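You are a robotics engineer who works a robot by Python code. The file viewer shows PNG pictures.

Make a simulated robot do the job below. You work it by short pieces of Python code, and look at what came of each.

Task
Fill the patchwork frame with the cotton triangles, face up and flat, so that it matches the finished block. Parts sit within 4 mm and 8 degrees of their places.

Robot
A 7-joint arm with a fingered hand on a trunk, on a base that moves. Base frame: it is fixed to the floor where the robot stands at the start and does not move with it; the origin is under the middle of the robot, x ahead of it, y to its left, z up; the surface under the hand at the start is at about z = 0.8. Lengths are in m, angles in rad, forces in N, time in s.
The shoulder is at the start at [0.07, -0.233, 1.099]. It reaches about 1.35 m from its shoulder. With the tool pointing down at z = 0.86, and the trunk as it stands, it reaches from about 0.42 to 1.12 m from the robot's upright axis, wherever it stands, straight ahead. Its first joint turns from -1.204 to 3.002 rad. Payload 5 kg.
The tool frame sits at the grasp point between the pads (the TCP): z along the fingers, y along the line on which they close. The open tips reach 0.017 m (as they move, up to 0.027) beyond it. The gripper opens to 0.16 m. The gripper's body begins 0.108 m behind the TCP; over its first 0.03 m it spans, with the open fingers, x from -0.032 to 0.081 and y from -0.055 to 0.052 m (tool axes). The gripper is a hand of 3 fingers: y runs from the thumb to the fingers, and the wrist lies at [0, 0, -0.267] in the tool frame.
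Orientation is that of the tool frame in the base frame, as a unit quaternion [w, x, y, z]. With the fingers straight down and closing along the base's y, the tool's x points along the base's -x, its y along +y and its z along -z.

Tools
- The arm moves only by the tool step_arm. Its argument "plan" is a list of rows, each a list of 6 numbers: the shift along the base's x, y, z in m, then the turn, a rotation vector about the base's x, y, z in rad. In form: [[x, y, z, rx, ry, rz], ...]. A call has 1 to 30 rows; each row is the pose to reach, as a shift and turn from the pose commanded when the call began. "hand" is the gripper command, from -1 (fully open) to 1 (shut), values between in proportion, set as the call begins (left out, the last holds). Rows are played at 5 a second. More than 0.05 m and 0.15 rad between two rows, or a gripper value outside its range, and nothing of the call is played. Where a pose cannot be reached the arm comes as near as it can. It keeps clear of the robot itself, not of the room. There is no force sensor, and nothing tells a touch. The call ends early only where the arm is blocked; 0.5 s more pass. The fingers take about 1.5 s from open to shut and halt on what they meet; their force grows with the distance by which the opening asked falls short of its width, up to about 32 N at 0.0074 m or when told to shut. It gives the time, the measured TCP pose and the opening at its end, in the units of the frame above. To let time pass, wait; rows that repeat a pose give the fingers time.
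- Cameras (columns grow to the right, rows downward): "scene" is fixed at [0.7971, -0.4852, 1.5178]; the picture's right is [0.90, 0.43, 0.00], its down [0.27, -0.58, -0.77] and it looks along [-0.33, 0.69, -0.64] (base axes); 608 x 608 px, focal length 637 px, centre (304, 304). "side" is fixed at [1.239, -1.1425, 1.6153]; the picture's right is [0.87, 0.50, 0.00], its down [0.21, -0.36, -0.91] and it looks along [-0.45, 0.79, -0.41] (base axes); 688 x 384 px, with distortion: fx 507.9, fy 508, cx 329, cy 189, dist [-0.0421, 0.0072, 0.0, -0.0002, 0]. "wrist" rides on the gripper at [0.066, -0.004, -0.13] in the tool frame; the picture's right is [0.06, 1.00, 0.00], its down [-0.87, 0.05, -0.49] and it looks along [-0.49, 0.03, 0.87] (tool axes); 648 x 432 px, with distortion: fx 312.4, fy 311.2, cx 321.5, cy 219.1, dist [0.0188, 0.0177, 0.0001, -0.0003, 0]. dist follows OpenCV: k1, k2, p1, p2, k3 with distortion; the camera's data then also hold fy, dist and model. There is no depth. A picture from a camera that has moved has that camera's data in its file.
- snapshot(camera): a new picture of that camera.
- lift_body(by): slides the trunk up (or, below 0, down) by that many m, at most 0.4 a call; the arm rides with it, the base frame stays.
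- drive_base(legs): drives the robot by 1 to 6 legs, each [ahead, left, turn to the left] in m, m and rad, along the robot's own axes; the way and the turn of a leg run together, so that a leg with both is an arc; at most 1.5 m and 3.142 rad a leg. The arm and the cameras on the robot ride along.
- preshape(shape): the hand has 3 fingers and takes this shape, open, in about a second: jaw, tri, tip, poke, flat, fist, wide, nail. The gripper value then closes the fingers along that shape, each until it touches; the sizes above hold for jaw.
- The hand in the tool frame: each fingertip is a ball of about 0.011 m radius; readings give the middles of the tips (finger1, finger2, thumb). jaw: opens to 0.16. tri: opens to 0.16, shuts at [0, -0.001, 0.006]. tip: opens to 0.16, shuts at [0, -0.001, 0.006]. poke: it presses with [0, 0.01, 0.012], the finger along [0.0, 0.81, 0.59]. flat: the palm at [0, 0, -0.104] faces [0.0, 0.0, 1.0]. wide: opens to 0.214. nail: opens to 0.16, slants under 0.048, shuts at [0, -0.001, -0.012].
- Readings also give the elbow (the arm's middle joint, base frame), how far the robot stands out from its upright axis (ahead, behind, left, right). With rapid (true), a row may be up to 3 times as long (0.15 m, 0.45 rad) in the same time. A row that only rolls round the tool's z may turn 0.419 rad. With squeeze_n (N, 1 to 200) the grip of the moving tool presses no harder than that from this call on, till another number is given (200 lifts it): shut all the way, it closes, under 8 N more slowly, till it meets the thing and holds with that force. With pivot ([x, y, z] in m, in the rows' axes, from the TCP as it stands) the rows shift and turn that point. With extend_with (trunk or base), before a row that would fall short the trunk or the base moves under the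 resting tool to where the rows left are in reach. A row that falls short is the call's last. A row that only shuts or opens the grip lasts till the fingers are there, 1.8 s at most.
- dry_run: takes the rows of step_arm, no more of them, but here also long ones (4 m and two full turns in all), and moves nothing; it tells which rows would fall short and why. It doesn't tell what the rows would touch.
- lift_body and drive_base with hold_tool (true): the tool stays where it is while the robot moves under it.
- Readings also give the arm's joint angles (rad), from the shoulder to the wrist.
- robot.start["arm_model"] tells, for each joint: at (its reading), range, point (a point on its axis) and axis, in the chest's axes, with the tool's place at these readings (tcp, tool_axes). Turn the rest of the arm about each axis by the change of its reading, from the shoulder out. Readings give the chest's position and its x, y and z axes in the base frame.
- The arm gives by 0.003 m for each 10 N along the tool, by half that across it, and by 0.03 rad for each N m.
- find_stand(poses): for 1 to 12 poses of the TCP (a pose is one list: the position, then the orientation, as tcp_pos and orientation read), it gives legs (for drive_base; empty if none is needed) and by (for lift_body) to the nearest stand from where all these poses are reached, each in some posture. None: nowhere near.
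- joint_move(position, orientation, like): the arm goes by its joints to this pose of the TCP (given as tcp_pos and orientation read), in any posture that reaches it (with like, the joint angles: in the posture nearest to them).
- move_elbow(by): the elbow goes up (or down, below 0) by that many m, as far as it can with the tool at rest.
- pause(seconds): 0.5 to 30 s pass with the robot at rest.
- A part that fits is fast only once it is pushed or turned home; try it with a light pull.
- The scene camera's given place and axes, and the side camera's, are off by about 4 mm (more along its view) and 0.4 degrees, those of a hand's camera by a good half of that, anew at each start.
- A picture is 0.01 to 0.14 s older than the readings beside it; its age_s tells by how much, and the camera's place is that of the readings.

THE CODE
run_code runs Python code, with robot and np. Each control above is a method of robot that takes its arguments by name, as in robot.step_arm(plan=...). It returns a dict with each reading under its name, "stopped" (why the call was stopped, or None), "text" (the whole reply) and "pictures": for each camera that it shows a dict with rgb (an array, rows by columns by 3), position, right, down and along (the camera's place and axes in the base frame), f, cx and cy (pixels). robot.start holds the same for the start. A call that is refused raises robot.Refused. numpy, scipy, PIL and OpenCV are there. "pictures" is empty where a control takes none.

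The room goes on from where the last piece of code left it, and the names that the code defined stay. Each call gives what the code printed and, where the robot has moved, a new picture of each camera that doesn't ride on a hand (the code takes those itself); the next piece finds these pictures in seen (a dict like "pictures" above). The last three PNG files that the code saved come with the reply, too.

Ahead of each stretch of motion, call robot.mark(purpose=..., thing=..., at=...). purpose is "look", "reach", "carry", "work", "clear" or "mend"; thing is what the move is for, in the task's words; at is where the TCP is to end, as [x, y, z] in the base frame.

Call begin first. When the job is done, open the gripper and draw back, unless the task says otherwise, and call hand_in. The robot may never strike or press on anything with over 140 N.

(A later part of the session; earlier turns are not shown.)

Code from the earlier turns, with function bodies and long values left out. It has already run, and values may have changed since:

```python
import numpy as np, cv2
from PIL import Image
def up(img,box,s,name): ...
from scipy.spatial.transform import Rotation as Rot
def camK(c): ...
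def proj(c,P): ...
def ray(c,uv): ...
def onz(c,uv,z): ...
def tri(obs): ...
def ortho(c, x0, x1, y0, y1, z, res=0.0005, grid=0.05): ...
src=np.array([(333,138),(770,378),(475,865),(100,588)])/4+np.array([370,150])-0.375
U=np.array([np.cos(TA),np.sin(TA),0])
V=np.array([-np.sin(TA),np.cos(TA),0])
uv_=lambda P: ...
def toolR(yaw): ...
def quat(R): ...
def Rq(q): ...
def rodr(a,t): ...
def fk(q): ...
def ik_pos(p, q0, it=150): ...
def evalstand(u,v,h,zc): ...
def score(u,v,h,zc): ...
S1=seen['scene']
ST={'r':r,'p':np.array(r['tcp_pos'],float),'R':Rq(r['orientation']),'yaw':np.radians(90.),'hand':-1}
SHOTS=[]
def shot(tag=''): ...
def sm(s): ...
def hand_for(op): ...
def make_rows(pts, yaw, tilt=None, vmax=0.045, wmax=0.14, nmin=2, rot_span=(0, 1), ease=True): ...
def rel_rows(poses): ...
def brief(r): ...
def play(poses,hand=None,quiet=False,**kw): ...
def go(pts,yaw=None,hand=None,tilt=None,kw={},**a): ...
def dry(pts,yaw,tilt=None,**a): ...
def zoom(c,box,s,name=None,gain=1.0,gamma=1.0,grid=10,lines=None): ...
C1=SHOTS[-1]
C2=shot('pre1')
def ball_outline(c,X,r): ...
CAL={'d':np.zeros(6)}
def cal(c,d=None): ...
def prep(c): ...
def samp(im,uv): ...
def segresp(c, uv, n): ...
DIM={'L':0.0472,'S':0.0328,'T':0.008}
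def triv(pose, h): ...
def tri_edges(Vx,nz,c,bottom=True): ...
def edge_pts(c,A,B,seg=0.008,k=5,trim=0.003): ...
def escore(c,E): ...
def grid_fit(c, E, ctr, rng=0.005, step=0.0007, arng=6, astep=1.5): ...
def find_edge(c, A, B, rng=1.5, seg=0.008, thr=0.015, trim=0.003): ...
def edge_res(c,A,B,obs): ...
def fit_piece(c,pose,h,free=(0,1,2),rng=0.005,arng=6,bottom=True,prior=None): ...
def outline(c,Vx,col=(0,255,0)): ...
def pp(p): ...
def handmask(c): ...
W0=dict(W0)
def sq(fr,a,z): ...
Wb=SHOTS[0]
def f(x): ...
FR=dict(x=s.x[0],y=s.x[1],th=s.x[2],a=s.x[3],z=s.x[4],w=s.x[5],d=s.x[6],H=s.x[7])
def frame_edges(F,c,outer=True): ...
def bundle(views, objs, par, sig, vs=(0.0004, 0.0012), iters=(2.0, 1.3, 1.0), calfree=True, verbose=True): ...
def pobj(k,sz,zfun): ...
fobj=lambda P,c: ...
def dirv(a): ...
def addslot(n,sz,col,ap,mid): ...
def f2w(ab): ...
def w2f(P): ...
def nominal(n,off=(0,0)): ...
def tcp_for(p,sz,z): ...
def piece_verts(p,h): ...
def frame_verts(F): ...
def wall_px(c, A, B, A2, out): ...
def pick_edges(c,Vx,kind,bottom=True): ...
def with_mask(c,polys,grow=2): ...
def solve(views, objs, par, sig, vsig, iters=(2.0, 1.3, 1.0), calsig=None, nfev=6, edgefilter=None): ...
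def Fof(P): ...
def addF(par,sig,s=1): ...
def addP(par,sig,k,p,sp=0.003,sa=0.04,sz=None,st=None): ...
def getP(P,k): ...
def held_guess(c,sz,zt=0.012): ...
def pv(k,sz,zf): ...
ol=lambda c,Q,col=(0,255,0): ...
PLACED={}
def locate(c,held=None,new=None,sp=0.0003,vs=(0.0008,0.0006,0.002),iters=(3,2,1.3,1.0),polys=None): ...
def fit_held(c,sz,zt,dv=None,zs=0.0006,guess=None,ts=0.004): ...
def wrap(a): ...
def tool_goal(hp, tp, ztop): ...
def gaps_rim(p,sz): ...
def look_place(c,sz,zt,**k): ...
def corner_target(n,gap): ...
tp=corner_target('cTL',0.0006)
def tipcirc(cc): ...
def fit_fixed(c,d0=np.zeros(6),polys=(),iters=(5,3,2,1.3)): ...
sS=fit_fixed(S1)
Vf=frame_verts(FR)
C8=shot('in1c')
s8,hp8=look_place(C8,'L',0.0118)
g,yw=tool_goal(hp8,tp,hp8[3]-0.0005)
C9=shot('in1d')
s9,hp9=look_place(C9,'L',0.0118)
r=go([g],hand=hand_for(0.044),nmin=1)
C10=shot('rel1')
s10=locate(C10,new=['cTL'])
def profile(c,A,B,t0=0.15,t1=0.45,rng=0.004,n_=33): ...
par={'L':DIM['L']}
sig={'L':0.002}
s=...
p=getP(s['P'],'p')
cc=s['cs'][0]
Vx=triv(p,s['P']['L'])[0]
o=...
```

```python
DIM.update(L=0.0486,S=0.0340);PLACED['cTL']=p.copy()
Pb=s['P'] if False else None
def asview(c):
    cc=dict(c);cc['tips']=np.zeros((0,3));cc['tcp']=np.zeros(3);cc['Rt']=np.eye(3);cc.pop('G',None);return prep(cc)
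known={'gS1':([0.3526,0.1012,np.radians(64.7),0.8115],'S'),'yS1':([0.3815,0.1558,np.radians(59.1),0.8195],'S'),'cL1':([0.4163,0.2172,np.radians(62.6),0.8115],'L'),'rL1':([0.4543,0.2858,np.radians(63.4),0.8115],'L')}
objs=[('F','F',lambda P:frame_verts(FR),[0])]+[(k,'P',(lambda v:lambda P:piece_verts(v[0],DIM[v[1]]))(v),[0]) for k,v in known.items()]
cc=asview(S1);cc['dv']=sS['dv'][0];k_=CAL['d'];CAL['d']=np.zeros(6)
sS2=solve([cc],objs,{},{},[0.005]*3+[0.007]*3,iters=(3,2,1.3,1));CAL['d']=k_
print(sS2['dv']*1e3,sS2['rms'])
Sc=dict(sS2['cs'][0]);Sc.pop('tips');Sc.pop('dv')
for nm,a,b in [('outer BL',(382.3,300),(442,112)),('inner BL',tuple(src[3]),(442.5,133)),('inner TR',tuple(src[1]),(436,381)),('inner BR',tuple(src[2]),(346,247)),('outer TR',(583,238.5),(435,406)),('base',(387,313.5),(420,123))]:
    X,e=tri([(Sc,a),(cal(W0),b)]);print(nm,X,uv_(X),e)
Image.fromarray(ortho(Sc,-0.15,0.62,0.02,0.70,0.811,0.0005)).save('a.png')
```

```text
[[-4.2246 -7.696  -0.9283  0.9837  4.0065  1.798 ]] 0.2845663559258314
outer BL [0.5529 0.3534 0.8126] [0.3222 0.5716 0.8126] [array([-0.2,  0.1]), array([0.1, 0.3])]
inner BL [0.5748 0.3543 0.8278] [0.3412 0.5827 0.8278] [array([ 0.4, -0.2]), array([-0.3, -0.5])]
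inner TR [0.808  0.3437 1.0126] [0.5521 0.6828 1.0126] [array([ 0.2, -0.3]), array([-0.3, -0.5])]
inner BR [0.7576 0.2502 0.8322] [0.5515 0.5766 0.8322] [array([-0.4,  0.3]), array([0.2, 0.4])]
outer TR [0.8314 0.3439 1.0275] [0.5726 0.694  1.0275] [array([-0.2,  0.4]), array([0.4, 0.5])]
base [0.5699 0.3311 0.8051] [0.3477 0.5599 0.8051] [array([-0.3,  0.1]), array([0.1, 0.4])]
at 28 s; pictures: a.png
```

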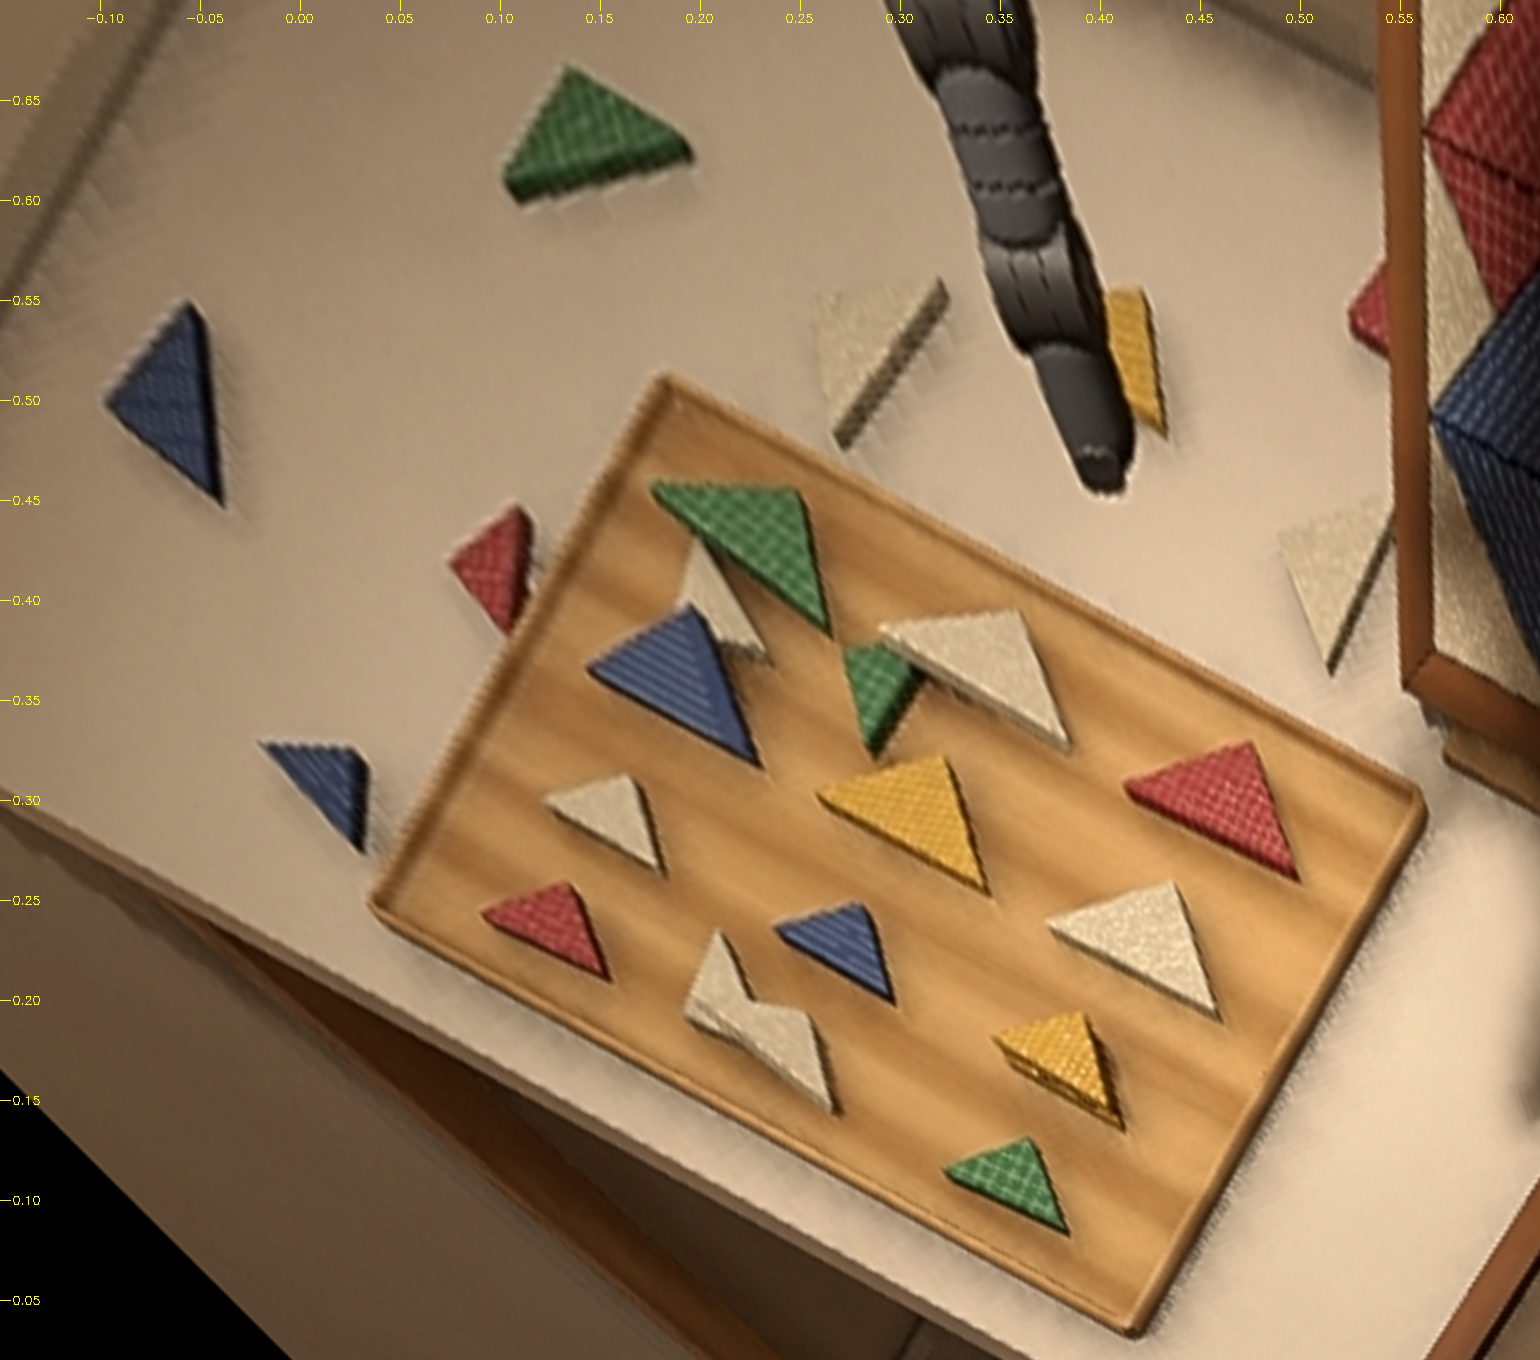

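```python
def from_ortho(ap,a,b,z):
    w_=lambda q:np.array([-0.15+q[0]*0.0005,0.70-q[1]*0.0005,0.811])
    Q=onz(Sc,proj(Sc,np.array([w_(ap),w_(a),w_(b)])),z);m=(Q[1]+Q[2])/2;d=Q[0]-m
    return np.array([m[0],m[1],np.arctan2(d[1],d[0]),z,0,0])
ZTAB,ZTRAY=0.8085,0.8115
LO={'bL2':from_ortho((106,403),(188,302),(212,495),ZTAB),'rS2':from_ortho((450,562),(518,505),(507,636),ZTAB),'bS2':from_ortho((354,746),(259,743),(352,838),ZTAB),
'gL2':from_ortho((568,64),(502,178),(690,138),ZTAB),'cL3':from_ortho((813,293),(938,279),(832,430),ZTAB),'gL1':from_ortho((798,489),(652,482),(826,628),ZTRAY),
'bL1':from_ortho((690,605),(586,668),(752,762),ZTRAY+.003),'cL2':from_ortho((1017,611),(877,627),(1064,742),ZTRAY+.005),'yL1':from_ortho((941,755),(818,796),(984,888),ZTRAY),
'cS3':from_ortho((626,773),(545,802),(659,868),ZTRAY),'rS1':from_ortho((566,882),(483,913),(605,974),ZTRAY),'bS1':from_ortho((860,903),(776,929),(890,995),ZTRAY),
'cS1':from_ortho((808,1008),(712,997),(830,1106),ZTRAY+.005),'cS2':from_ortho((684,1012),(717,930),(768,1040),ZTRAY),'cS4':from_ortho((672,622),(700,536),(757,648),ZTRAY),'gS2':from_ortho((845,648),(868,745),(941,625),ZTRAY)}
for k in ['gS1','yS1','rL1']: LO[k]=np.r_[known[k][0],0,0]
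LO['yS2']=LO['yS1'].copy();LO['yS2'][3]=ZTRAY
def from_px(c,ap,a,b,z):
    Q=onz(cal(c),[ap,a,b],z);m=(Q[1]+Q[2])/2;d=Q[0]-m;return np.array([m[0],m[1],np.arctan2(d[1],d[0]),z,0,0])
LO['cL4']=from_px(Wb,(530.5,54.5),(470,74),(528,110),ZTAB);LO['rL2']=from_px(Wb,(607,90),(555,133),(638,124),ZTAB)
LO['yL2']=from_px(Sc,(354.5,227),(329.5,222),(347,244.5),ZTAB)
for k in LO:
    if k in('yS2','cS2','cS4','gS2','yL2'): continue
    cc=Wb if k in('cL4','rL2') else Sc
    p,inf=fit_piece(cc,LO[k],DIM[k[1]],rng=0.003,arng=4.5,bottom=True);print(k,pp(LO[k]),pp(p),inf['n'],inf['rms']);LO[k]=p
zoom(Sc,(95,160,420,390),4.8,'a.png',gamma=0.8,grid=0,lines=[ol(Sc,triv(p,DIM[k[1]])[0],(0,255,255)) for k,p in LO.items()])
# thumb knuckle extent
cc=cal(C2);pc,v=ray(cc,[(95,236),(561,217)]);pt=C2['Rt'].T@(pc-C2['tcp']);vt=v@C2['Rt']
print(pt+vt[0]*(0.015-pt[0])/vt[0,0],pt+vt[1]*(0.027-pt[0])/vt[1,0])
pc,v=ray(cc,[(32,250),(607,233)]);vt=v@C2['Rt'];print(pt+vt[0]*(0.014-pt[0])/vt[0,0],pt+vt[1]*(0.026-pt[0])/vt[1,0])
```

```text
bL2 [-0.0530 0.5042 -177.3 deg z 0.8085 tilt 0.0 0.0] [-0.0542 0.5048 -174.1 deg z 0.8085 tilt 0.0 0.0] [8, 11, 8] 0.26
rS2 [0.1038 0.4179 172.3 deg z 0.8085 tilt 0.0 0.0] [0.1043 0.4184 175.0 deg z 0.8085 tilt 0.0 0.0] [5, 8, 5] 0.36
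bS2 [-0.0001 0.3075 42.5 deg z 0.8085 tilt 0.0 0.0] [-0.0007 0.3065 42.6 deg z 0.8085 tilt 0.0 0.0] [5, 8, 5] 0.3
gL2 [0.1457 0.6249 106.6 deg z 0.8085 tilt 0.0 0.0] [0.1440 0.6233 103.5 deg z 0.8085 tilt 0.0 0.0] [8, 9, 8] 0.09
cL3 [0.2907 0.5263 139.5 deg z 0.8085 tilt 0.0 0.0] [0.2924 0.5262 144.0 deg z 0.8085 tilt 0.0 0.0] [7, 11, 6] 0.34
gL1 [0.2198 0.4219 48.2 deg z 0.8115 tilt 0.0 0.0] [0.2214 0.4189 52.5 deg z 0.8115 tilt 0.0 0.0] [5, 10, 7] 0.45
bL1 [0.1874 0.3385 79.2 deg z 0.8145 tilt 0.0 0.0] [0.1831 0.3444 73.7 deg z 0.8145 tilt 0.0 0.0] [8, 6, 8] 0.53
cL2 [0.3387 0.3513 57.7 deg z 0.8165 tilt 0.0 0.0] [0.3406 0.3479 64.6 deg z 0.8165 tilt 0.0 0.0] [4, 10, 8] 0.43
yL1 [0.3008 0.2785 65.3 deg z 0.8115 tilt 0.0 0.0] [0.2980 0.2811 61.5 deg z 0.8115 tilt 0.0 0.0] [7, 11, 8] 0.17
cS3 [0.1514 0.2820 68.8 deg z 0.8115 tilt 0.0 0.0] [0.1488 0.2835 60.2 deg z 0.8115 tilt 0.0 0.0] [5, 8, 5] 0.11
rS1 [0.1224 0.2278 70.3 deg z 0.8115 tilt 0.0 0.0] [0.1196 0.2287 65.3 deg z 0.8115 tilt 0.0 0.0] [5, 7, 5] 0.16
bS1 [0.2668 0.2185 65.4 deg z 0.8115 tilt 0.0 0.0] [0.2678 0.2164 64.1 deg z 0.8115 tilt 0.0 0.0] [3, 7, 5] 0.59
cS1 [0.2397 0.1692 49.6 deg z 0.8165 tilt 0.0 0.0] [0.2391 0.1646 55.0 deg z 0.8165 tilt 0.0 0.0] [2, 7, 5] 0.43
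gS1 [0.3526 0.1012 64.7 deg z 0.8115 tilt 0.0 0.0] [0.3528 0.1003 65.3 deg z 0.8115 tilt 0.0 0.0] [5, 8, 5] 0.37
yS1 [0.3815 0.1558 59.1 deg z 0.8195 tilt 0.0 0.0] [0.3789 0.1573 58.9 deg z 0.8195 tilt 0.0 0.0] [5, 8, 5] 0.24
rL1 [0.4543 0.2858 63.4 deg z 0.8115 tilt 0.0 0.0] [0.4542 0.2860 63.5 deg z 0.8115 tilt 0.0 0.0] [8, 10, 8] 0.28
cL4 [0.5302 0.4170 154.2 deg z 0.8085 tilt 0.0 0.0] [0.5309 0.4191 156.5 deg z 0.8085 tilt 0.0 0.0] [8, 11, 7] 0.29
rL2 [0.5678 0.5547 -166.8 deg z 0.8085 tilt 0.0 0.0] [0.5690 0.5563 -169.9 deg z 0.8085 tilt 0.0 0.0] [8, 11, 8] 0.05
[ 0.015  -0.0647 -0.0539] [ 0.027   0.0675 -0.0488]
[ 0.014  -0.0765 -0.0602] [ 0.026   0.076  -0.0549]
at 28 s; pictures: a.png
```

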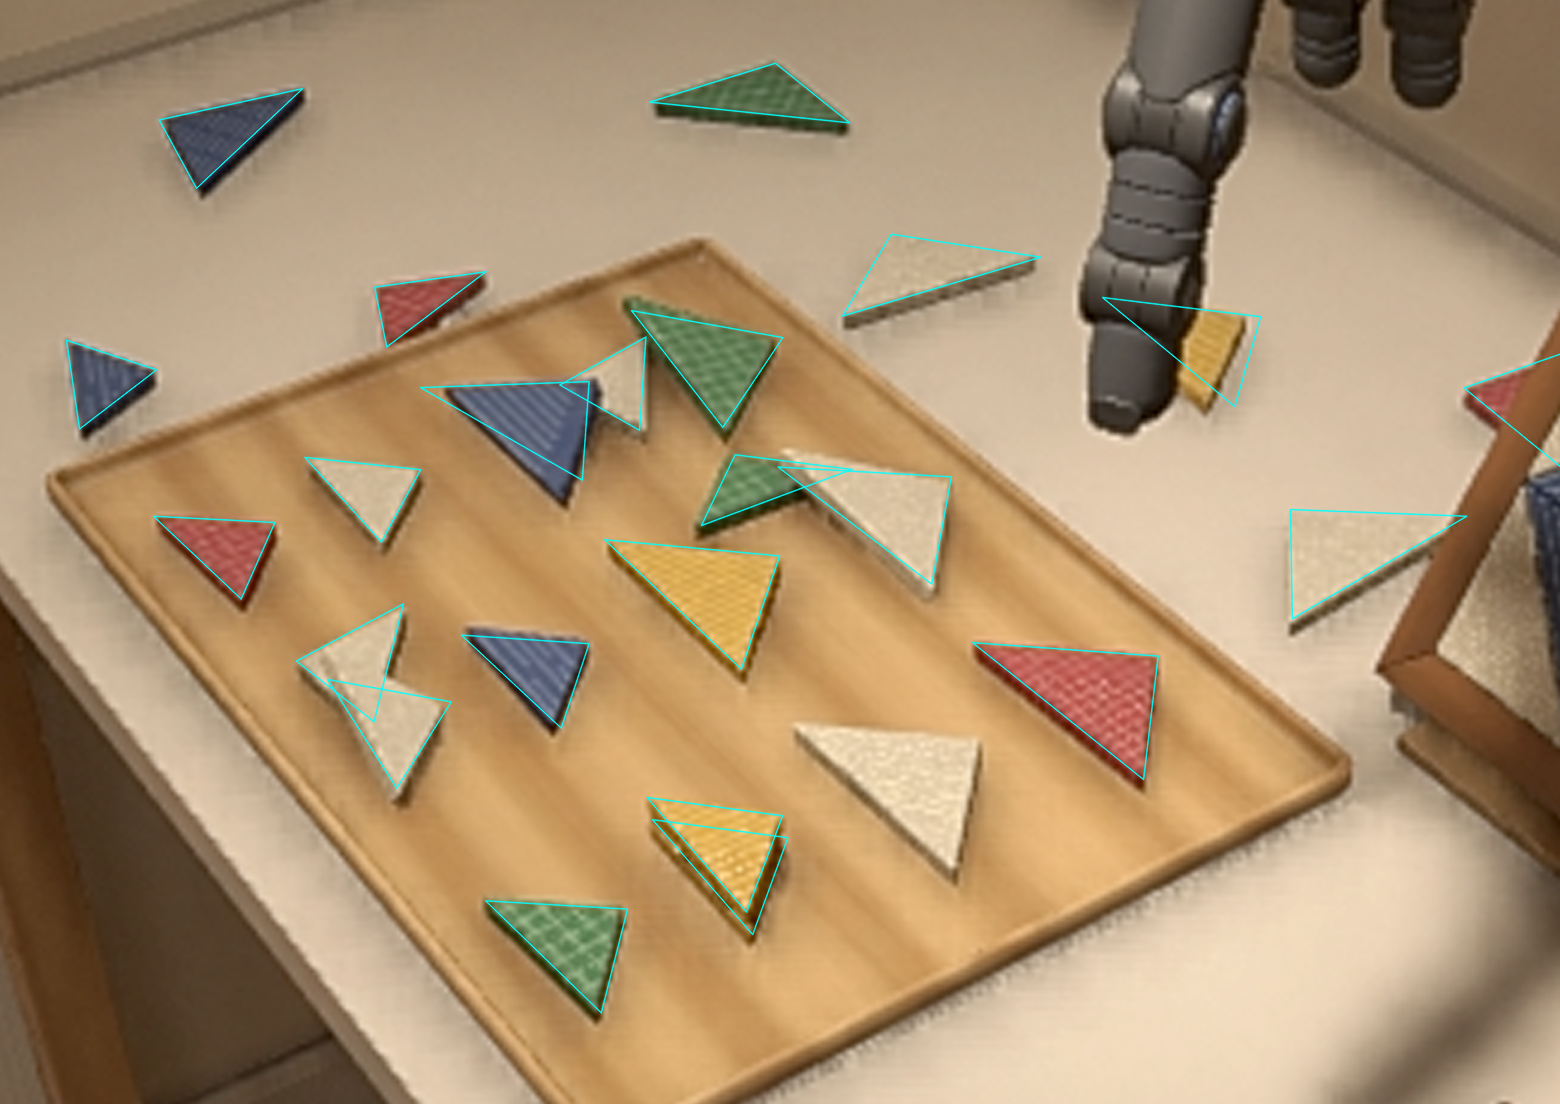

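```python
def side_profile(c,p,h,i,t0=0.2,t1=0.8):
    Vx,_=triv(p,h);A,B=Vx[i],Vx[(i+1)%3];o=np.arange(-3,22.1,1.0)*1e-3;t=np.linspace(t0,t1,40)
    uv=proj(c,A+(B-A)*t[None,:,None]-o[:,None,None]*np.array([0,0,1.])).astype(np.float32)
    pr=cv2.remap(c['rgb'].astype(np.float32),uv[...,0],uv[...,1],cv2.INTER_CUBIC).mean(1)
    for k in range(3): print(np.round(pr[:,k]).astype(int))
print(np.arange(-3,23))
for k in ('gS1','yS1'):
    p,inf=fit_piece(C2,np.r_[known[k][0],0,0],DIM['S'],rng=0.002,arng=2);print(k,pp(p),inf['mean']);side_profile(cal(C2),p,DIM['S'],0,0.35,0.9)
# clearance model
g_=np.linspace(0,1,26);a_,b_=np.meshgrid(g_,g_)
blk=np.c_[0.320+0.255*a_.ravel(),0.570+0.125*b_.ravel(),0.812+0.22*b_.ravel()]
blk=np.r_[blk,blk+[0,0.012,-0.007],np.c_[0.345+0.2*a_.ravel(),0.555+0.17*b_.ravel(),0*a_.ravel()+0.808],np.c_[0.38+0.14*a_.ravel(),0.70+0*b_.ravel(),0.81+0.17*b_.ravel()]]
BLK=blk[:,0:1]*U+blk[:,1:2]*V+blk[:,2:3]*np.array([0,0,1.])
HS=np.array([(0.015,0.033,0.006,0.011),(-0.015,0.033,0.006,0.011),(0,-0.034,0.005,0.012),(0.015,0.048,-0.02,0.014),(-0.015,0.048,-0.02,0.014),(0,-0.042,-0.022,0.017),(0.015,0.064,-0.05,0.016),(-0.015,0.064,-0.05,0.016),(0,-0.062,-0.056,0.019),(0,-0.045,-0.095,0.017),(0,0.04,-0.095,0.025),(0,0,-0.135,0.056),(0.066,-0.004,-0.138,0.025),(0.06,0,-0.17,0.02),(0,0,-0.2,0.04),(0,0,-0.267,0.05),(0.045,-0.019,0.016,0.006),(-0.045,-0.019,0.016,0.006)])
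def clear_(poses):
    m=9;mw=9
    for p,R,_ in poses:
        Q=p+HS[:,:3]@R.T;d=np.linalg.norm(Q[:,None]-BLK[None],axis=2).min(1)-HS[:,3];m=min(m,d.min());mw=min(mw,(0.85-Q@V-HS[:,3]).min(),(Q@U-HS[:,3]+0.39).min())
    return round(m,3),round(mw,3)
def tuv(u,v,z): return u*U+v*V+np.array([0,0,z])
def pregrasp(k,dz=0.045):
    p=LO[k];return tcp_for(p,k[1],p[3]+dz)
g=pregrasp('rL2');print(g,uv_(g))
ps=make_rows([ST['p']+[0,0,0.09],tuv(0.2,0.36,0.90),tuv(0.14,0.5,0.90),tuv(0.20,0.74,0.90),g],np.radians(190),rot_span=(0.08,0.8));print(len(ps),clear_(ps),clear_([(g-[0,0,0.033],toolR(np.radians(190)),0)]))
print(np.round([uv_(q[0]) for q in ps],3))
print(robot.dry_run(plan=rel_rows(ps))['text'])
g4=pregrasp('cL4',0.011);print('cL4',[clear_([(g4+[0,0,dz],toolR(LO['cL4'][2]),0)]) for dz in (0,0.02,0.04)])
```

```text
[-3 -2 -1  0  1  2  3  4  5  6  7  8  9 10 11 12 13 14 15 16 17 18 19 20 21 22]
gS1 [0.3524 0.1007 64.8 deg z 0.8115 tilt 0.0 0.0] [-0.22, -0.15, -0.15]
[ 91  83  74  51  29  27  26  24  23  22  27  43  58  84 143 185 198 203 208 212 215 218 220 223 226 228]
[126 113  97  66  37  31  29  27  26  23  24  36  45  64 113 148 156 160 163 166 169 171 172 175 177 178]
[ 81  72  62  36  11   8   8   6   6   6  10  25  33  45  83 109 111 114 116 119 120 121 122 124 125 126]
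yS1 [0.3814 0.1546 59.0 deg z 0.8195 tilt 0.0 0.0] [0.01, 0.0, None]
[217 205 180 145 112  99  97  96  95  92  83  67  60  67  72  70  65  62  59  54  47  39  35  35  38  43]
[160 149 128  96  66  55  55  55  55  54  48  34  29  37  41  39  36  34  33  30  25  19  18  19  22  28]
[65 61 49 28  8  5  8 10 11 12  9  2  0  5  9  7  5  5  6  6  4  1  1  4  8 14]
[0.5504 0.553  0.8535] [0.2264 0.7467 0.8535]
17 (np.float64(0.026), np.float64(0.046)) (np.float64(0.03), np.float64(0.046))
[[0.535 0.417 0.852]
 [0.508 0.414 0.872]
 [0.471 0.412 0.884]
 [0.432 0.413 0.892]
 [0.393 0.417 0.896]
 [0.354 0.425 0.899]
 [0.317 0.438 0.901]
 [0.282 0.456 0.901]
 [0.251 0.481 0.901]
 [0.226 0.512 0.899]
 [0.209 0.547 0.897]
 [0.199 0.586 0.895]
 [0.196 0.625 0.891]
 [0.198 0.667 0.886]
 [0.206 0.708 0.877]
 [0.218 0.738 0.865]
 [0.226 0.747 0.854]]
every row is in reach
fingertips at the last pose, as now bent (base frame): [[0.521, 0.533, 0.848], [0.516, 0.563, 0.848], [0.584, 0.559, 0.849]]
cL4 [(np.float64(-0.014), np.float64(0.176)), (np.float64(-0.012), np.float64(0.176)), (np.float64(-0.01), np.float64(0.176))]
at 28 s; pictures: scene, side
```

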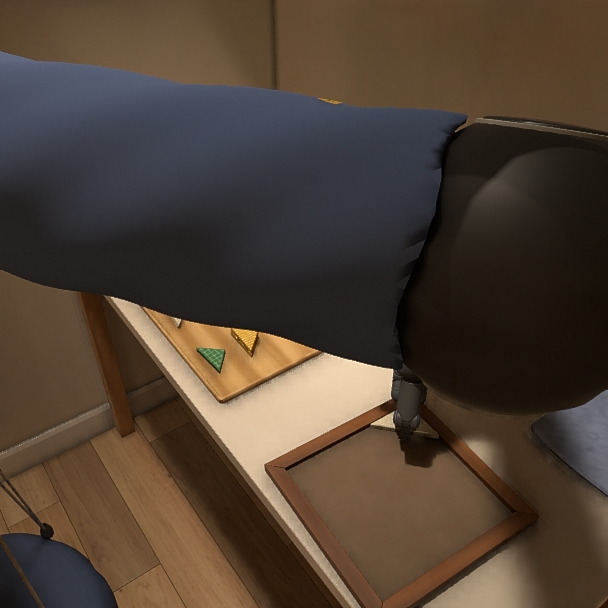

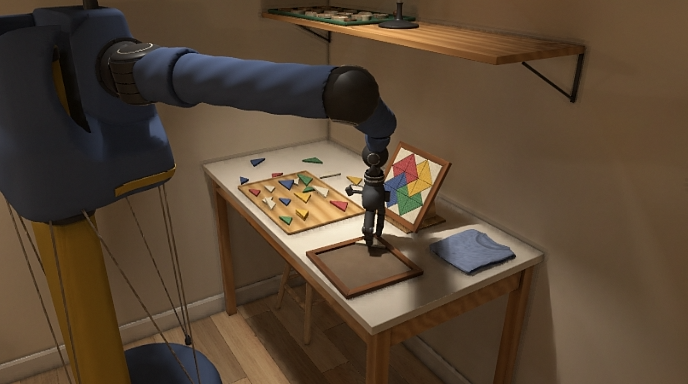

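```python
def chest(r=None):
    r=r or ST['r'];return np.array(r['chest position']),np.array(r['chest axes']).T
def ik_j5(p,j5,q0):
    b,Rb=chest();pl=Rb.T@(p-b);dn=Rb.T@np.array([0,0,-1.]);q=np.array(q0,float);q[4]=j5;idx=[0,1,2,3,5]
    for _ in range(40):
        t,R,pts,axs=fk(q);e=np.r_[pl-t,np.cross(R[:,2],dn)[:2]];J=np.r_[np.cross(axs,t-pts).T,axs.T[:2]][:,idx]
        dq=J.T@np.linalg.solve(J@J.T+1e-5*np.eye(5),e);q[idx]+=dq*min(1,0.2/(np.abs(dq).max()+1e-9))
    t,R,pts,axs=fk(q);Rw=Rb@R
    return q,np.linalg.norm(pl-t),pts@Rb.T+b,np.degrees(np.arctan2(Rw[1,1],Rw[0,1])+q[6])%360
def shelf_clear(pts):
    s_=np.linspace(0,1,30)[:,None];Q=pts[3]+(pts[4]-pts[3])*s_;rad=np.interp(s_[:,0],[0,0.1,1],[0.065,0.052,0.045])
    dv=np.maximum(0.515-Q@V,0);dz=np.maximum(np.maximum(1.39-Q[:,2],Q[:,2]-1.42),0);return (np.hypot(dv,dz)-rad).min()
qn=np.array(ST['r']['joint angles']);q,e,pts,mid=ik_j5(ST['p'],qn[4],qn);print(q,uv_(pts[3]),mid)
for k in ['rL2','gL2','cL3','yL2','cL4','gL1','bL2','rS2','cL2']:
    for z in (0.855,0.90):
        g_=pregrasp(k);g_[2]=z;out=[]
        for j5 in (-1.1,-1.18,-1.35):
            q,e,pts,mid=ik_j5(g_,j5,[1.6,0.3,-2.05,1.2,j5,0.1,0]);out.append('e%.3f elb %s clr %.3f mid %.0f'%(e,np.round(uv_(pts[3]),2),shelf_clear(pts),mid))
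        print(k,z,' | '.join(out))
zoom(seen['side'],(240,0,620,130),4,'a.png',gamma=0.7,grid=50)
```

```text
[ 1.7133  1.2601 -2.1323  1.914  -1.157  -0.1015  1.658 ] [0.81   0.1383 1.3692] 197.5149452696997
rL2 0.855 e0.000 elb [0.43 0.4  1.38] clr 0.011 mid 201 | e0.000 elb [0.44 0.4  1.36] clr 0.024 mid 198 | e0.000 elb [0.45 0.39 1.31] clr 0.060 mid 191
rL2 0.9 e0.000 elb [0.43 0.4  1.42] clr -0.022 mid 203 | e0.000 elb [0.44 0.4  1.4 ] clr -0.011 mid 200 | e0.000 elb [0.45 0.4  1.35] clr 0.020 mid 193
gL2 0.855 e0.000 elb [0.14 0.38 1.37] clr 0.048 mid 225 | e0.000 elb [0.14 0.38 1.35] clr 0.054 mid 221 | e0.000 elb [0.15 0.38 1.3 ] clr 0.077 mid 212
gL2 0.9 e0.000 elb [0.14 0.38 1.41] clr 0.017 mid 227 | e0.000 elb [0.15 0.38 1.39] clr 0.021 mid 223 | e0.000 elb [0.16 0.39 1.34] clr 0.038 mid 215
cL3 0.855 e0.000 elb [0.33 0.41 1.39] clr 0.022 mid 226 | e0.000 elb [0.34 0.41 1.37] clr 0.033 mid 223 | e0.000 elb [0.36 0.41 1.31] clr 0.068 mid 218
cL3 0.9 e0.000 elb [0.33 0.41 1.43] clr -0.003 mid 228 | e0.000 elb [0.34 0.41 1.41] clr 0.004 mid 225 | e0.000 elb [0.36 0.41 1.35] clr 0.030 mid 221
yL2 0.855 e0.000 elb [0.4  0.41 1.39] clr 0.013 mid 215 | e0.000 elb [0.41 0.4  1.37] clr 0.026 mid 213 | e0.000 elb [0.43 0.4  1.31] clr 0.064 mid 207
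yL2 0.9 e0.000 elb [0.4  0.4  1.43] clr -0.017 mid 217 | e0.000 elb [0.41 0.4  1.41] clr -0.006 mid 214 | e0.000 elb [0.43 0.4  1.35] clr 0.024 mid 209
cL4 0.855 e0.000 elb [0.54 0.37 1.4 ] clr 0.033 mid 212 | e0.000 elb [0.56 0.36 1.37] clr 0.046 mid 210 | e0.000 elb [0.57 0.35 1.31] clr 0.080 mid 206
cL4 0.9 e0.000 elb [0.54 0.36 1.44] clr 0.003 mid 214 | e0.000 elb [0.56 0.36 1.42] clr 0.012 mid 212 | e0.000 elb [0.57 0.35 1.35] clr 0.039 mid 208
gL1 0.855 e0.000 elb [0.37 0.41 1.4 ] clr 0.043 mid 238 | e0.000 elb [0.39 0.41 1.38] clr 0.043 mid 236 | e0.000 elb [0.41 0.4  1.31] clr 0.072 mid 232
gL1 0.9 e0.000 elb [0.38 0.4  1.45] clr 0.033 mid 240 | e0.000 elb [0.39 0.4  1.42] clr 0.036 mid 238 | e0.000 elb [0.41 0.41 1.35] clr 0.051 mid 235
bL2 0.855 e0.000 elb [0.09 0.36 1.39] clr 0.094 mid 249 | e0.000 elb [0.1  0.36 1.37] clr 0.091 mid 246 | e0.000 elb [0.11 0.37 1.31] clr 0.105 mid 241
bL2 0.9 e0.000 elb [0.09 0.35 1.43] clr 0.097 mid 251 | e0.000 elb [0.1  0.36 1.41] clr 0.090 mid 248 | e0.000 elb [0.11 0.37 1.35] clr 0.087 mid 243
rS2 0.855 e0.000 elb [0.27 0.41 1.41] clr 0.044 mid 249 | e0.000 elb [0.28 0.41 1.38] clr 0.042 mid 247 | e0.000 elb [0.3  0.41 1.31] clr 0.068 mid 244
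rS2 0.9 e0.000 elb [0.27 0.4  1.45] clr 0.052 mid 251 | e0.000 elb [0.28 0.41 1.42] clr 0.044 mid 249 | e0.000 elb [0.3  0.41 1.35] clr 0.046 mid 246
cL2 0.855 e0.000 elb [0.5  0.38 1.41] clr 0.059 mid 232 | e0.000 elb [0.51 0.38 1.38] clr 0.069 mid 231 | e0.000 elb [0.53 0.37 1.31] clr 0.100 mid 228
cL2 0.9 e0.000 elb [0.5  0.38 1.45] clr 0.045 mid 234 | e0.000 elb [0.52 0.38 1.42] clr 0.050 mid 232 | e0.000 elb [0.54 0.37 1.36] clr 0.068 mid 230
at 28 s; pictures: a.png
```

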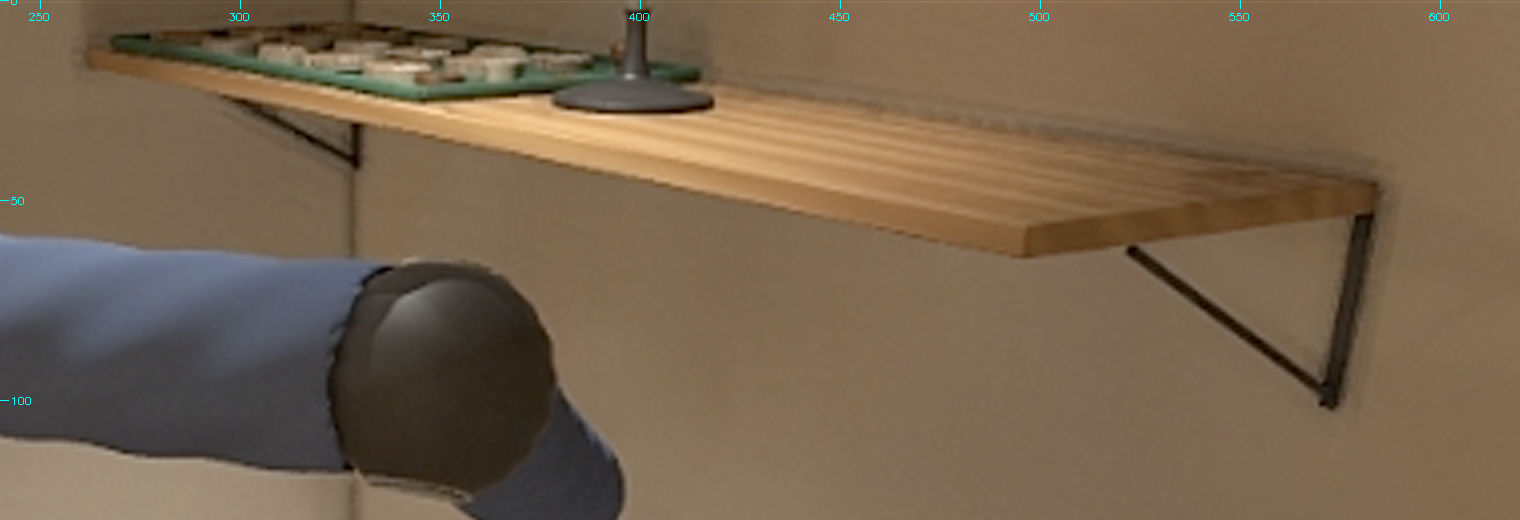

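```python
LO.pop('cL1',None)
def arm_clear(r=None):
    r=r or ST['r'];b,Rb=chest(r);t,R,pts,axs=fk(np.array(r['joint angles']));return round(shelf_clear(pts@Rb.T+b),3)
g=pregrasp('rL2',0.036)
ps=make_rows([ST['p']+[0,0,0.05],tuv(0.2,0.36,0.86),tuv(0.14,0.5,0.855),tuv(0.20,0.74,0.85),g],np.radians(190),rot_span=(0.08,0.8));print(clear_(ps))
k=[i for i,q in enumerate(ps) if uv_(q[0])[1]<0.49][-1]+1
ps=[(ST['p']+[0,0,0.008],ST['R'],ST['yaw'])]+ps;k+=1
robot.mark(purpose='reach',thing='large red triangle',at=[float(g[0]),float(g[1]),0.82])
r=play(ps[:k]);print(arm_clear());rest=ps[k:]
c=shot('way');zoom(c,(0,0,648,432),2,'a.png',gamma=0.7,grid=50,lines=[outline(c,triv(p,DIM[k[1]])[0]) for k,p in LO.items()])
```

```text
(np.float64(0.026), np.float64(0.046))
t 30.8 tcp [0.4468, 0.3092, 0.8598] err mm [-0.2  1.3 -0.1] mrad [-3.  1. -5.] open 0.0434 q [ 1.71  0.76 -2.08  1.88 -1.15 -0.03  1.18] elb [0.61 0.33 1.4 ] 
0.083
at 31 s; pictures: scene, side, a.png
```

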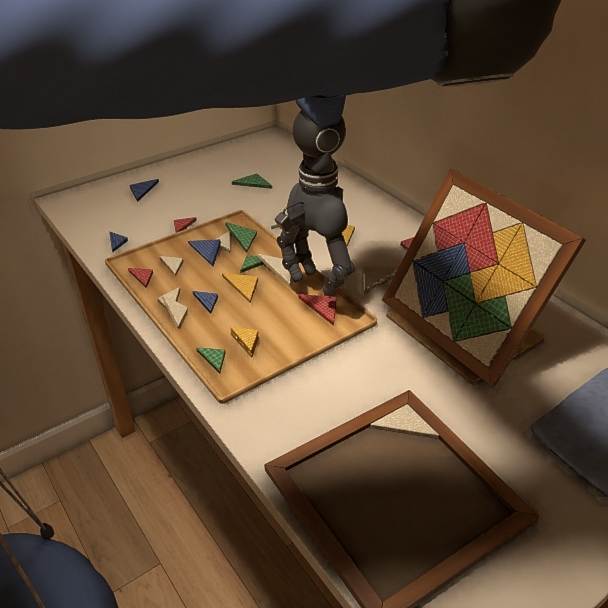

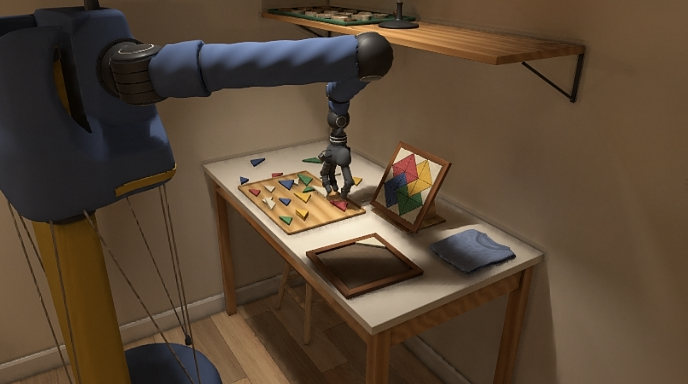

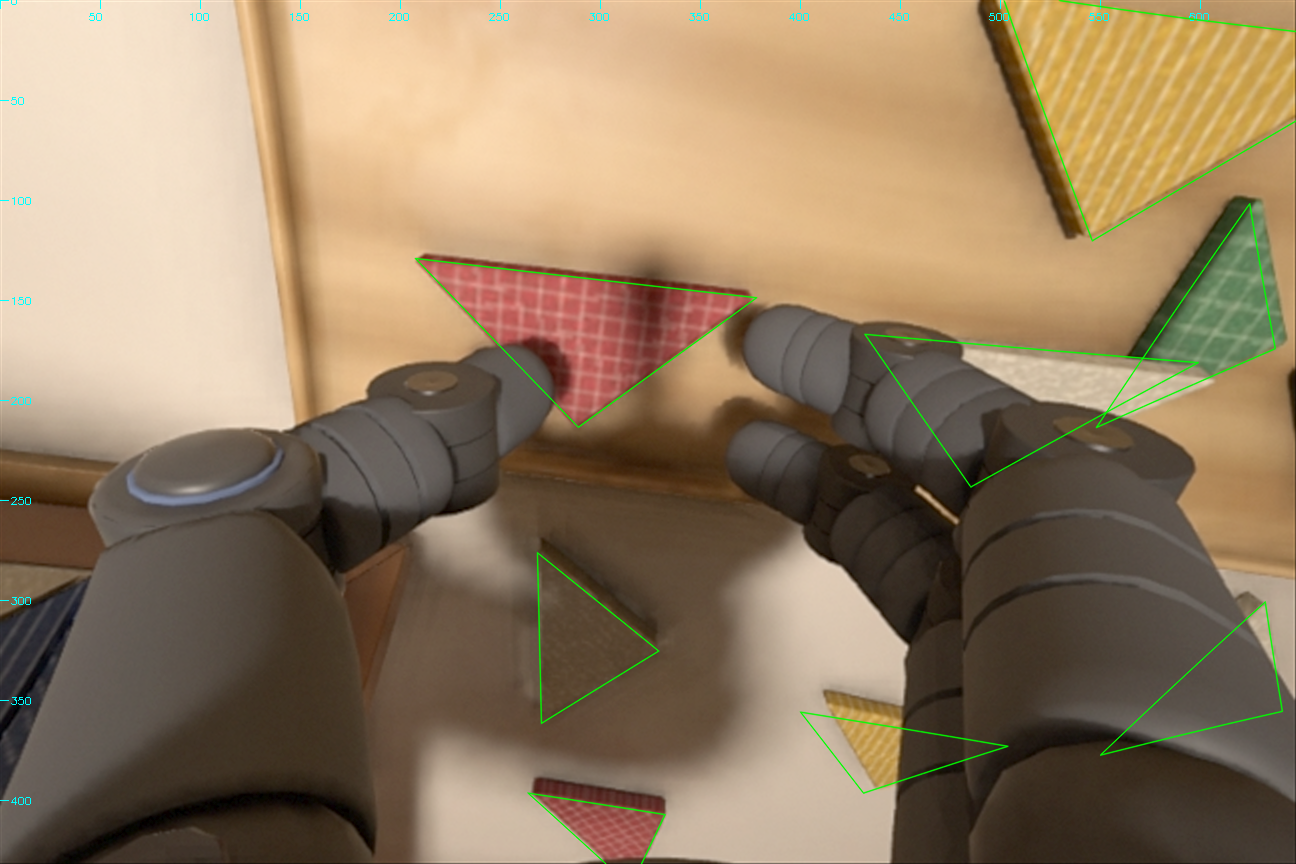

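```python
r=robot.move_elbow(by=-0.045);ST['r']=r;brief(r)
r=play(rest);print(arm_clear())
def look_piece(k,c=None,free=(0,1,2),rng=0.005,arng=6,show='a.png'):
    c=c or shot('pre '+k);p,inf=fit_piece(c,LO[k],DIM[k[1]],free=free,rng=rng,arng=arng);print(k,pp(LO[k]),'->',pp(p),inf['n'],inf['rms'],inf['mean'])
    if show: zoom(c,(170,40,480,310),3.5,show,gamma=0.6,grid=50,lines=[outline(c,triv(p,DIM[k[1]])[0])])
    return p,c
p,c=look_piece('rL2');p2,_=look_piece('rL2',c,free=(0,1,2,3),show=None)
print('cam z - cmd',c['position'][2]-ST['p'][2])
```

```text
t 31.9 tcp [0.4469, 0.3089, 0.8596] err mm [-0.1  1.  -0.3] mrad [-4.  2. -1.] open 0.0434 q [ 1.59  0.8  -1.91  1.86 -1.26 -0.08  1.15] elb [0.62 0.32 1.36] 
t 33.9 tcp [0.552, 0.553, 0.8454] err mm [1.6 0.  0.9] mrad [-1.  8. -3.] open 0.0434 q [ 1.59  0.44 -2.02  1.02 -1.19  0.24  0.13] elb [0.44 0.39 1.35] 
0.03
rL2 [0.5690 0.5563 -169.9 deg z 0.8085 tilt 0.0 0.0] -> [0.5699 0.5560 -170.1 deg z 0.8085 tilt 0.0 0.0] [7, 11, 6] 0.68 [0.31, 0.33, 1.18]
rL2 [0.5690 0.5563 -169.9 deg z 0.8085 tilt 0.0 0.0] -> [0.5698 0.5566 -170.0 deg z 0.8056 tilt 0.0 0.0] [7, 11, 7] 0.2 [0.05, -0.0, 0.01]
cam z - cmd 0.12780000000000002
at 34 s; pictures: scene, side, a.png
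```

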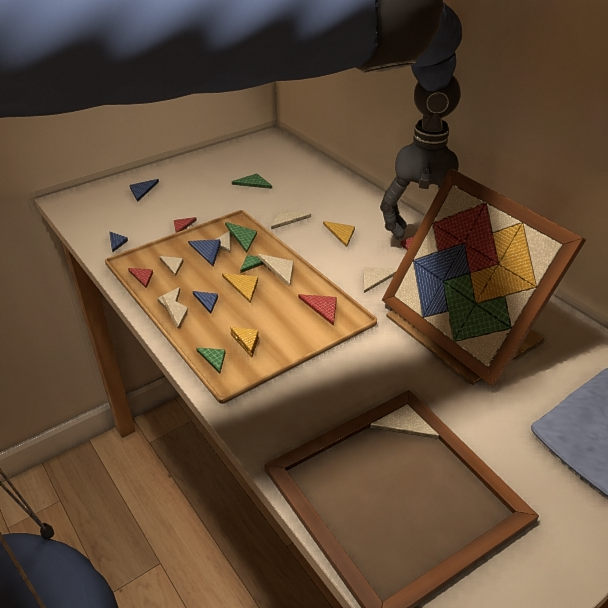

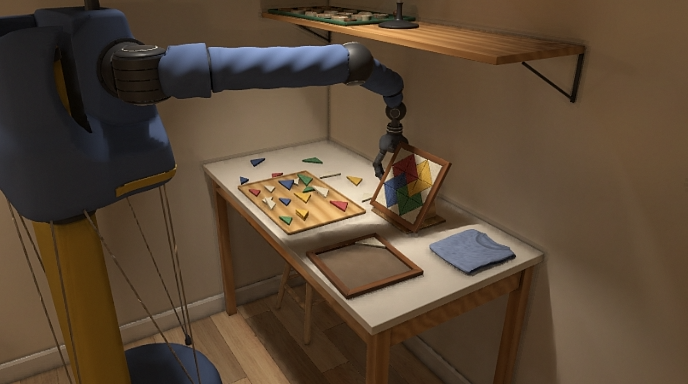

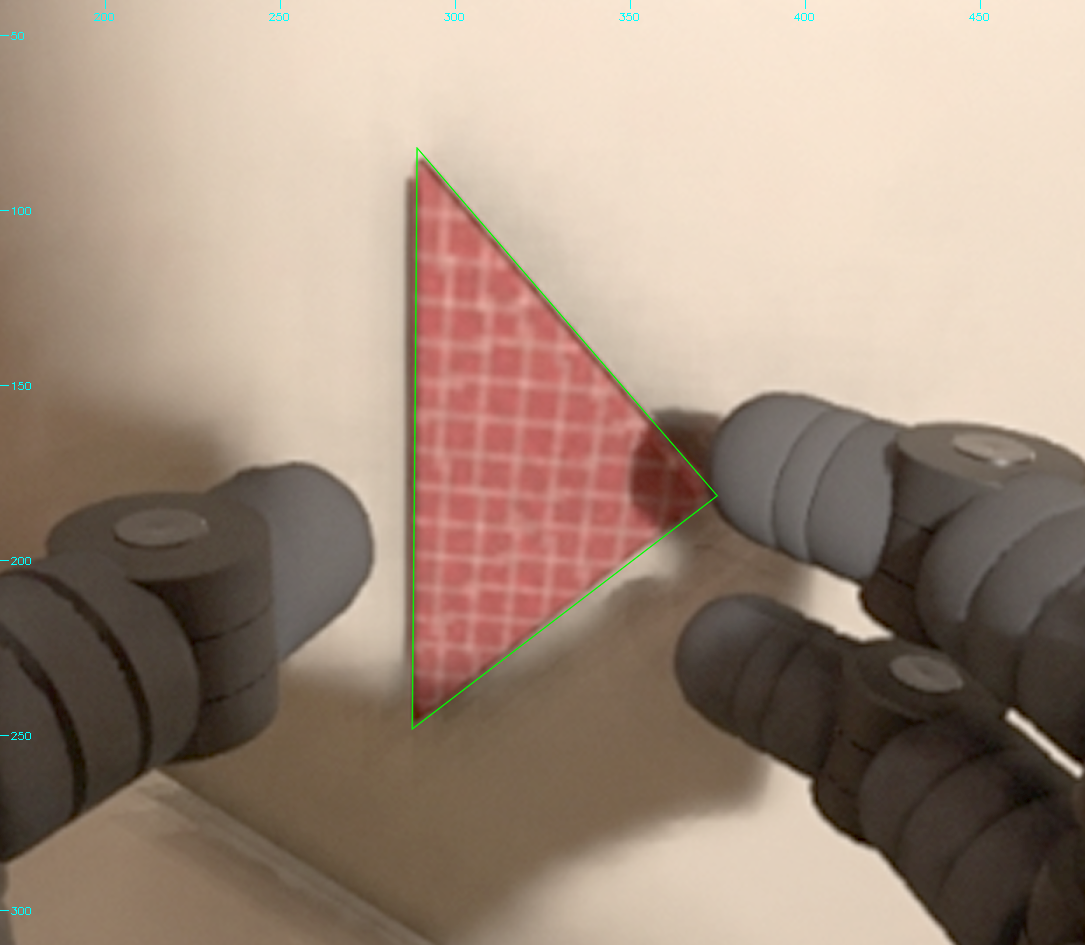

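```python
ALLW=[W0]+SHOTS
Rm=Rot.from_matrix([cc['Rt'].T@np.array([cc['right'],cc['down'],cc['along']]).T for cc in ALLW]).mean().as_matrix()
tm=np.mean([cc['Rt'].T@(cc['position']-cc['tcp']) for cc in ALLW],0);print(tm)
def refine_tool(c):
    Rc=np.array([c['right'],c['down'],c['along']]).T;u_,_,vt=np.linalg.svd(Rc@Rm.T);R=u_@vt
    c['tcp_r']=c.get('tcp_r',c['tcp']);c['Rt']=R;c['tcp']=np.array(c['position'])-R@tm;return c
def shot(tag=''):
    c=dict(robot.snapshot(camera='wrist')['pictures']['wrist']);rr=ST['r']
    c['tcp']=np.array(rr['tcp_pos'],float);c['tips']=np.array(rr['fingertips']);c['opening']=rr['opening'];c['tag']=tag;c['cmd']=ST['p'].copy();c['cmdR']=ST['R'].copy()
    SHOTS.append(refine_tool(c));return c
for cc in ALLW: refine_tool(cc);cc.pop('G',None)
def handmask(c):
    m=np.zeros(c['rgb'].shape[:2],np.uint8)
    if 'tips' not in c: return m
    for i,t in enumerate(c['tips']):
        if i<2: ch=[(t,0.0118),(t+[0,0.013,-0.020],0.0152),(np.array([t[0],0.5*t[1]+0.044,-0.045]),0.0175),(np.array([t[0],0.2*t[1]+0.040,-0.085]),0.017)]
        else: ch=[(t,0.0133),(t+[0,-0.008,-0.022],0.019),(np.array([t[0],0.5*t[1]-0.044,-0.048]),0.021),(np.array([t[0],0.2*t[1]-0.046,-0.085]),0.02)]
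        for (a,ra),(b,rb) in zip(ch[:-1],ch[1:]):
            o=np.r_[ball_outline(c,c['tcp']+c['Rt']@a,ra),ball_outline(c,c['tcp']+c['Rt']@b,rb)]
            o=o[(np.abs(o)<3000).all(1)]
            if len(o)>3: cv2.fillConvexPoly(m,cv2.convexHull(o.astype(np.int32)),1)
    return m
Cw=[c_ for c_ in SHOTS if c_['tag']=='way'][0]
par={};sig={};addP(par,sig,'p',p,sz=0.004);addP(par,sig,'q',LO['cL4'],sz=0.004);addP(par,sig,'r',LO['rL1'],sz=0.004)
views=[prep(x) for x in (W0,Wb,Cw,c,C1,C2)]
s=solve(views,[('p','P',lambda P:piece_verts(getP(P,'p'),DIM['L']),[0,1,2,3]),('q','P',lambda P:piece_verts(getP(P,'q'),DIM['L']),[0,1,2,4]),('r','P',lambda P:piece_verts(getP(P,'r'),DIM['L']),[1,2,4,5])],par,sig,[0.0005]*3+[0.0015]*3)
for k in 'pqr': print(pp(getP(s['P'],k)),s['sd'][k+'.z'])
print(s['rms'],np.round(s['dv']*1e3,1))
print(c['tcp']-ST['p'])
```

```text
[ 0.067  -0.0043 -0.129 ]
[0.5691 0.5563 -169.9 deg z 0.8077 tilt 0.0 0.0] 0.0005902169705236686
[0.5302 0.4173 156.2 deg z 0.8085 tilt 0.0 0.0] 0.0007232226535113752
[0.4551 0.2859 63.5 deg z 0.8120 tilt 0.0 0.0] 0.0005644422334923153
0.3919133169860046 [[-0.2  0.2  0.2 -1.  -1.3  0.7]
 [-0.1 -0.1  0.2 -0.1 -0.6 -0.4]
 [-0.1  0.4  0.3  0.3 -1.   1.2]
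 [ 0.4  0.7 -0.2 -1.2  0.8 -0.2]
 [-0.1 -0.1  0.   0.5  0.  -0.8]
 [-0.4  0.1  0.2 -0.2 -0.9  0. ]]
[ 0.0011  0.0012 -0.0011]
at 34 s; pictures: none, as the robot has not moved
```

```python
ZTAB,ZTRAY=0.808,0.812
for k in LO: LO[k][3]+= (ZTAB-0.8085) if abs(LO[k][3]-0.8085)<1e-4 else 0.0005
def yaw_of(R): return np.arctan2(R[1,1],R[0,1])
def grasp(k,p,c,zt=0.0115,sq_=4,tilt=None):
    g=tcp_for(p,k[1],p[3]+zt)-0.8*(c['tcp']-c['cmd']);yw=ST['yaw']+wrap(p[2]-ST['yaw'])-0.8*wrap(yaw_of(c['Rt'])-yaw_of(c['cmdR']))
    go([g],yw,vmax=0.018,kw=dict(quiet=True))
    r=go([g],hand=1,nmin=1,kw=dict(squeeze_n=sq_));c2=shot('shut '+k);print('tcp-cmd',np.round((c2['tcp']-g)*1e3,1),'zt %.4f'%(c2['tcp'][2]-p[3]),r['fingertips'])
    ST['zt']=c2['tcp'][2]-p[3];return c2
p=getP(s['P'],'p');p[3]=ZTAB;p[:2]=(p[:2]+[0.5697,0.5562])/2
c2=grasp('rL2',p,c)
zoom(c2,(200,70,470,290),4,'a.png',gamma=0.6)
```

```text
Traceback (most recent call last):
  File "code37", line 11, in <module>
    c2=grasp('rL2',p,c)
  File "code37", line 6, in grasp
    g=tcp_for(p,k[1],p[3]+zt)-0.8*(c['tcp']-c['cmd']);yw=ST['yaw']+wrap(p[2]-ST['yaw'])-0.8*wrap(yaw_of(c['Rt'])-yaw_of(c['cmdR']))
                                            ~^^^^^^^
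KeyError: 'cmd'
at 34 s; pictures: none, as the robot has not moved
```

```python
c=shot('pre rL2')
c2=grasp('rL2',p,c)
zoom(c2,(200,70,470,290),4,'a.png',gamma=0.6)
```

```text
t 36.0 tcp [0.5506, 0.5514, 0.8209] err mm [ 0.6 -0.5  0.5] mrad [1. 4. 1.] open 0.0328 q [ 1.56  0.44 -2.02  1.01 -1.17  0.22  0.12] elb [0.44 0.4  1.34] 
tcp-cmd [-0.7  0.9 -0.1] zt 0.0123 [[0.0156, 0.0203, 0.0059], [-0.015, 0.028, 0.0065], [0.0006, -0.0291, 0.0036]]
at 36 s; pictures: scene, side, a.png
```

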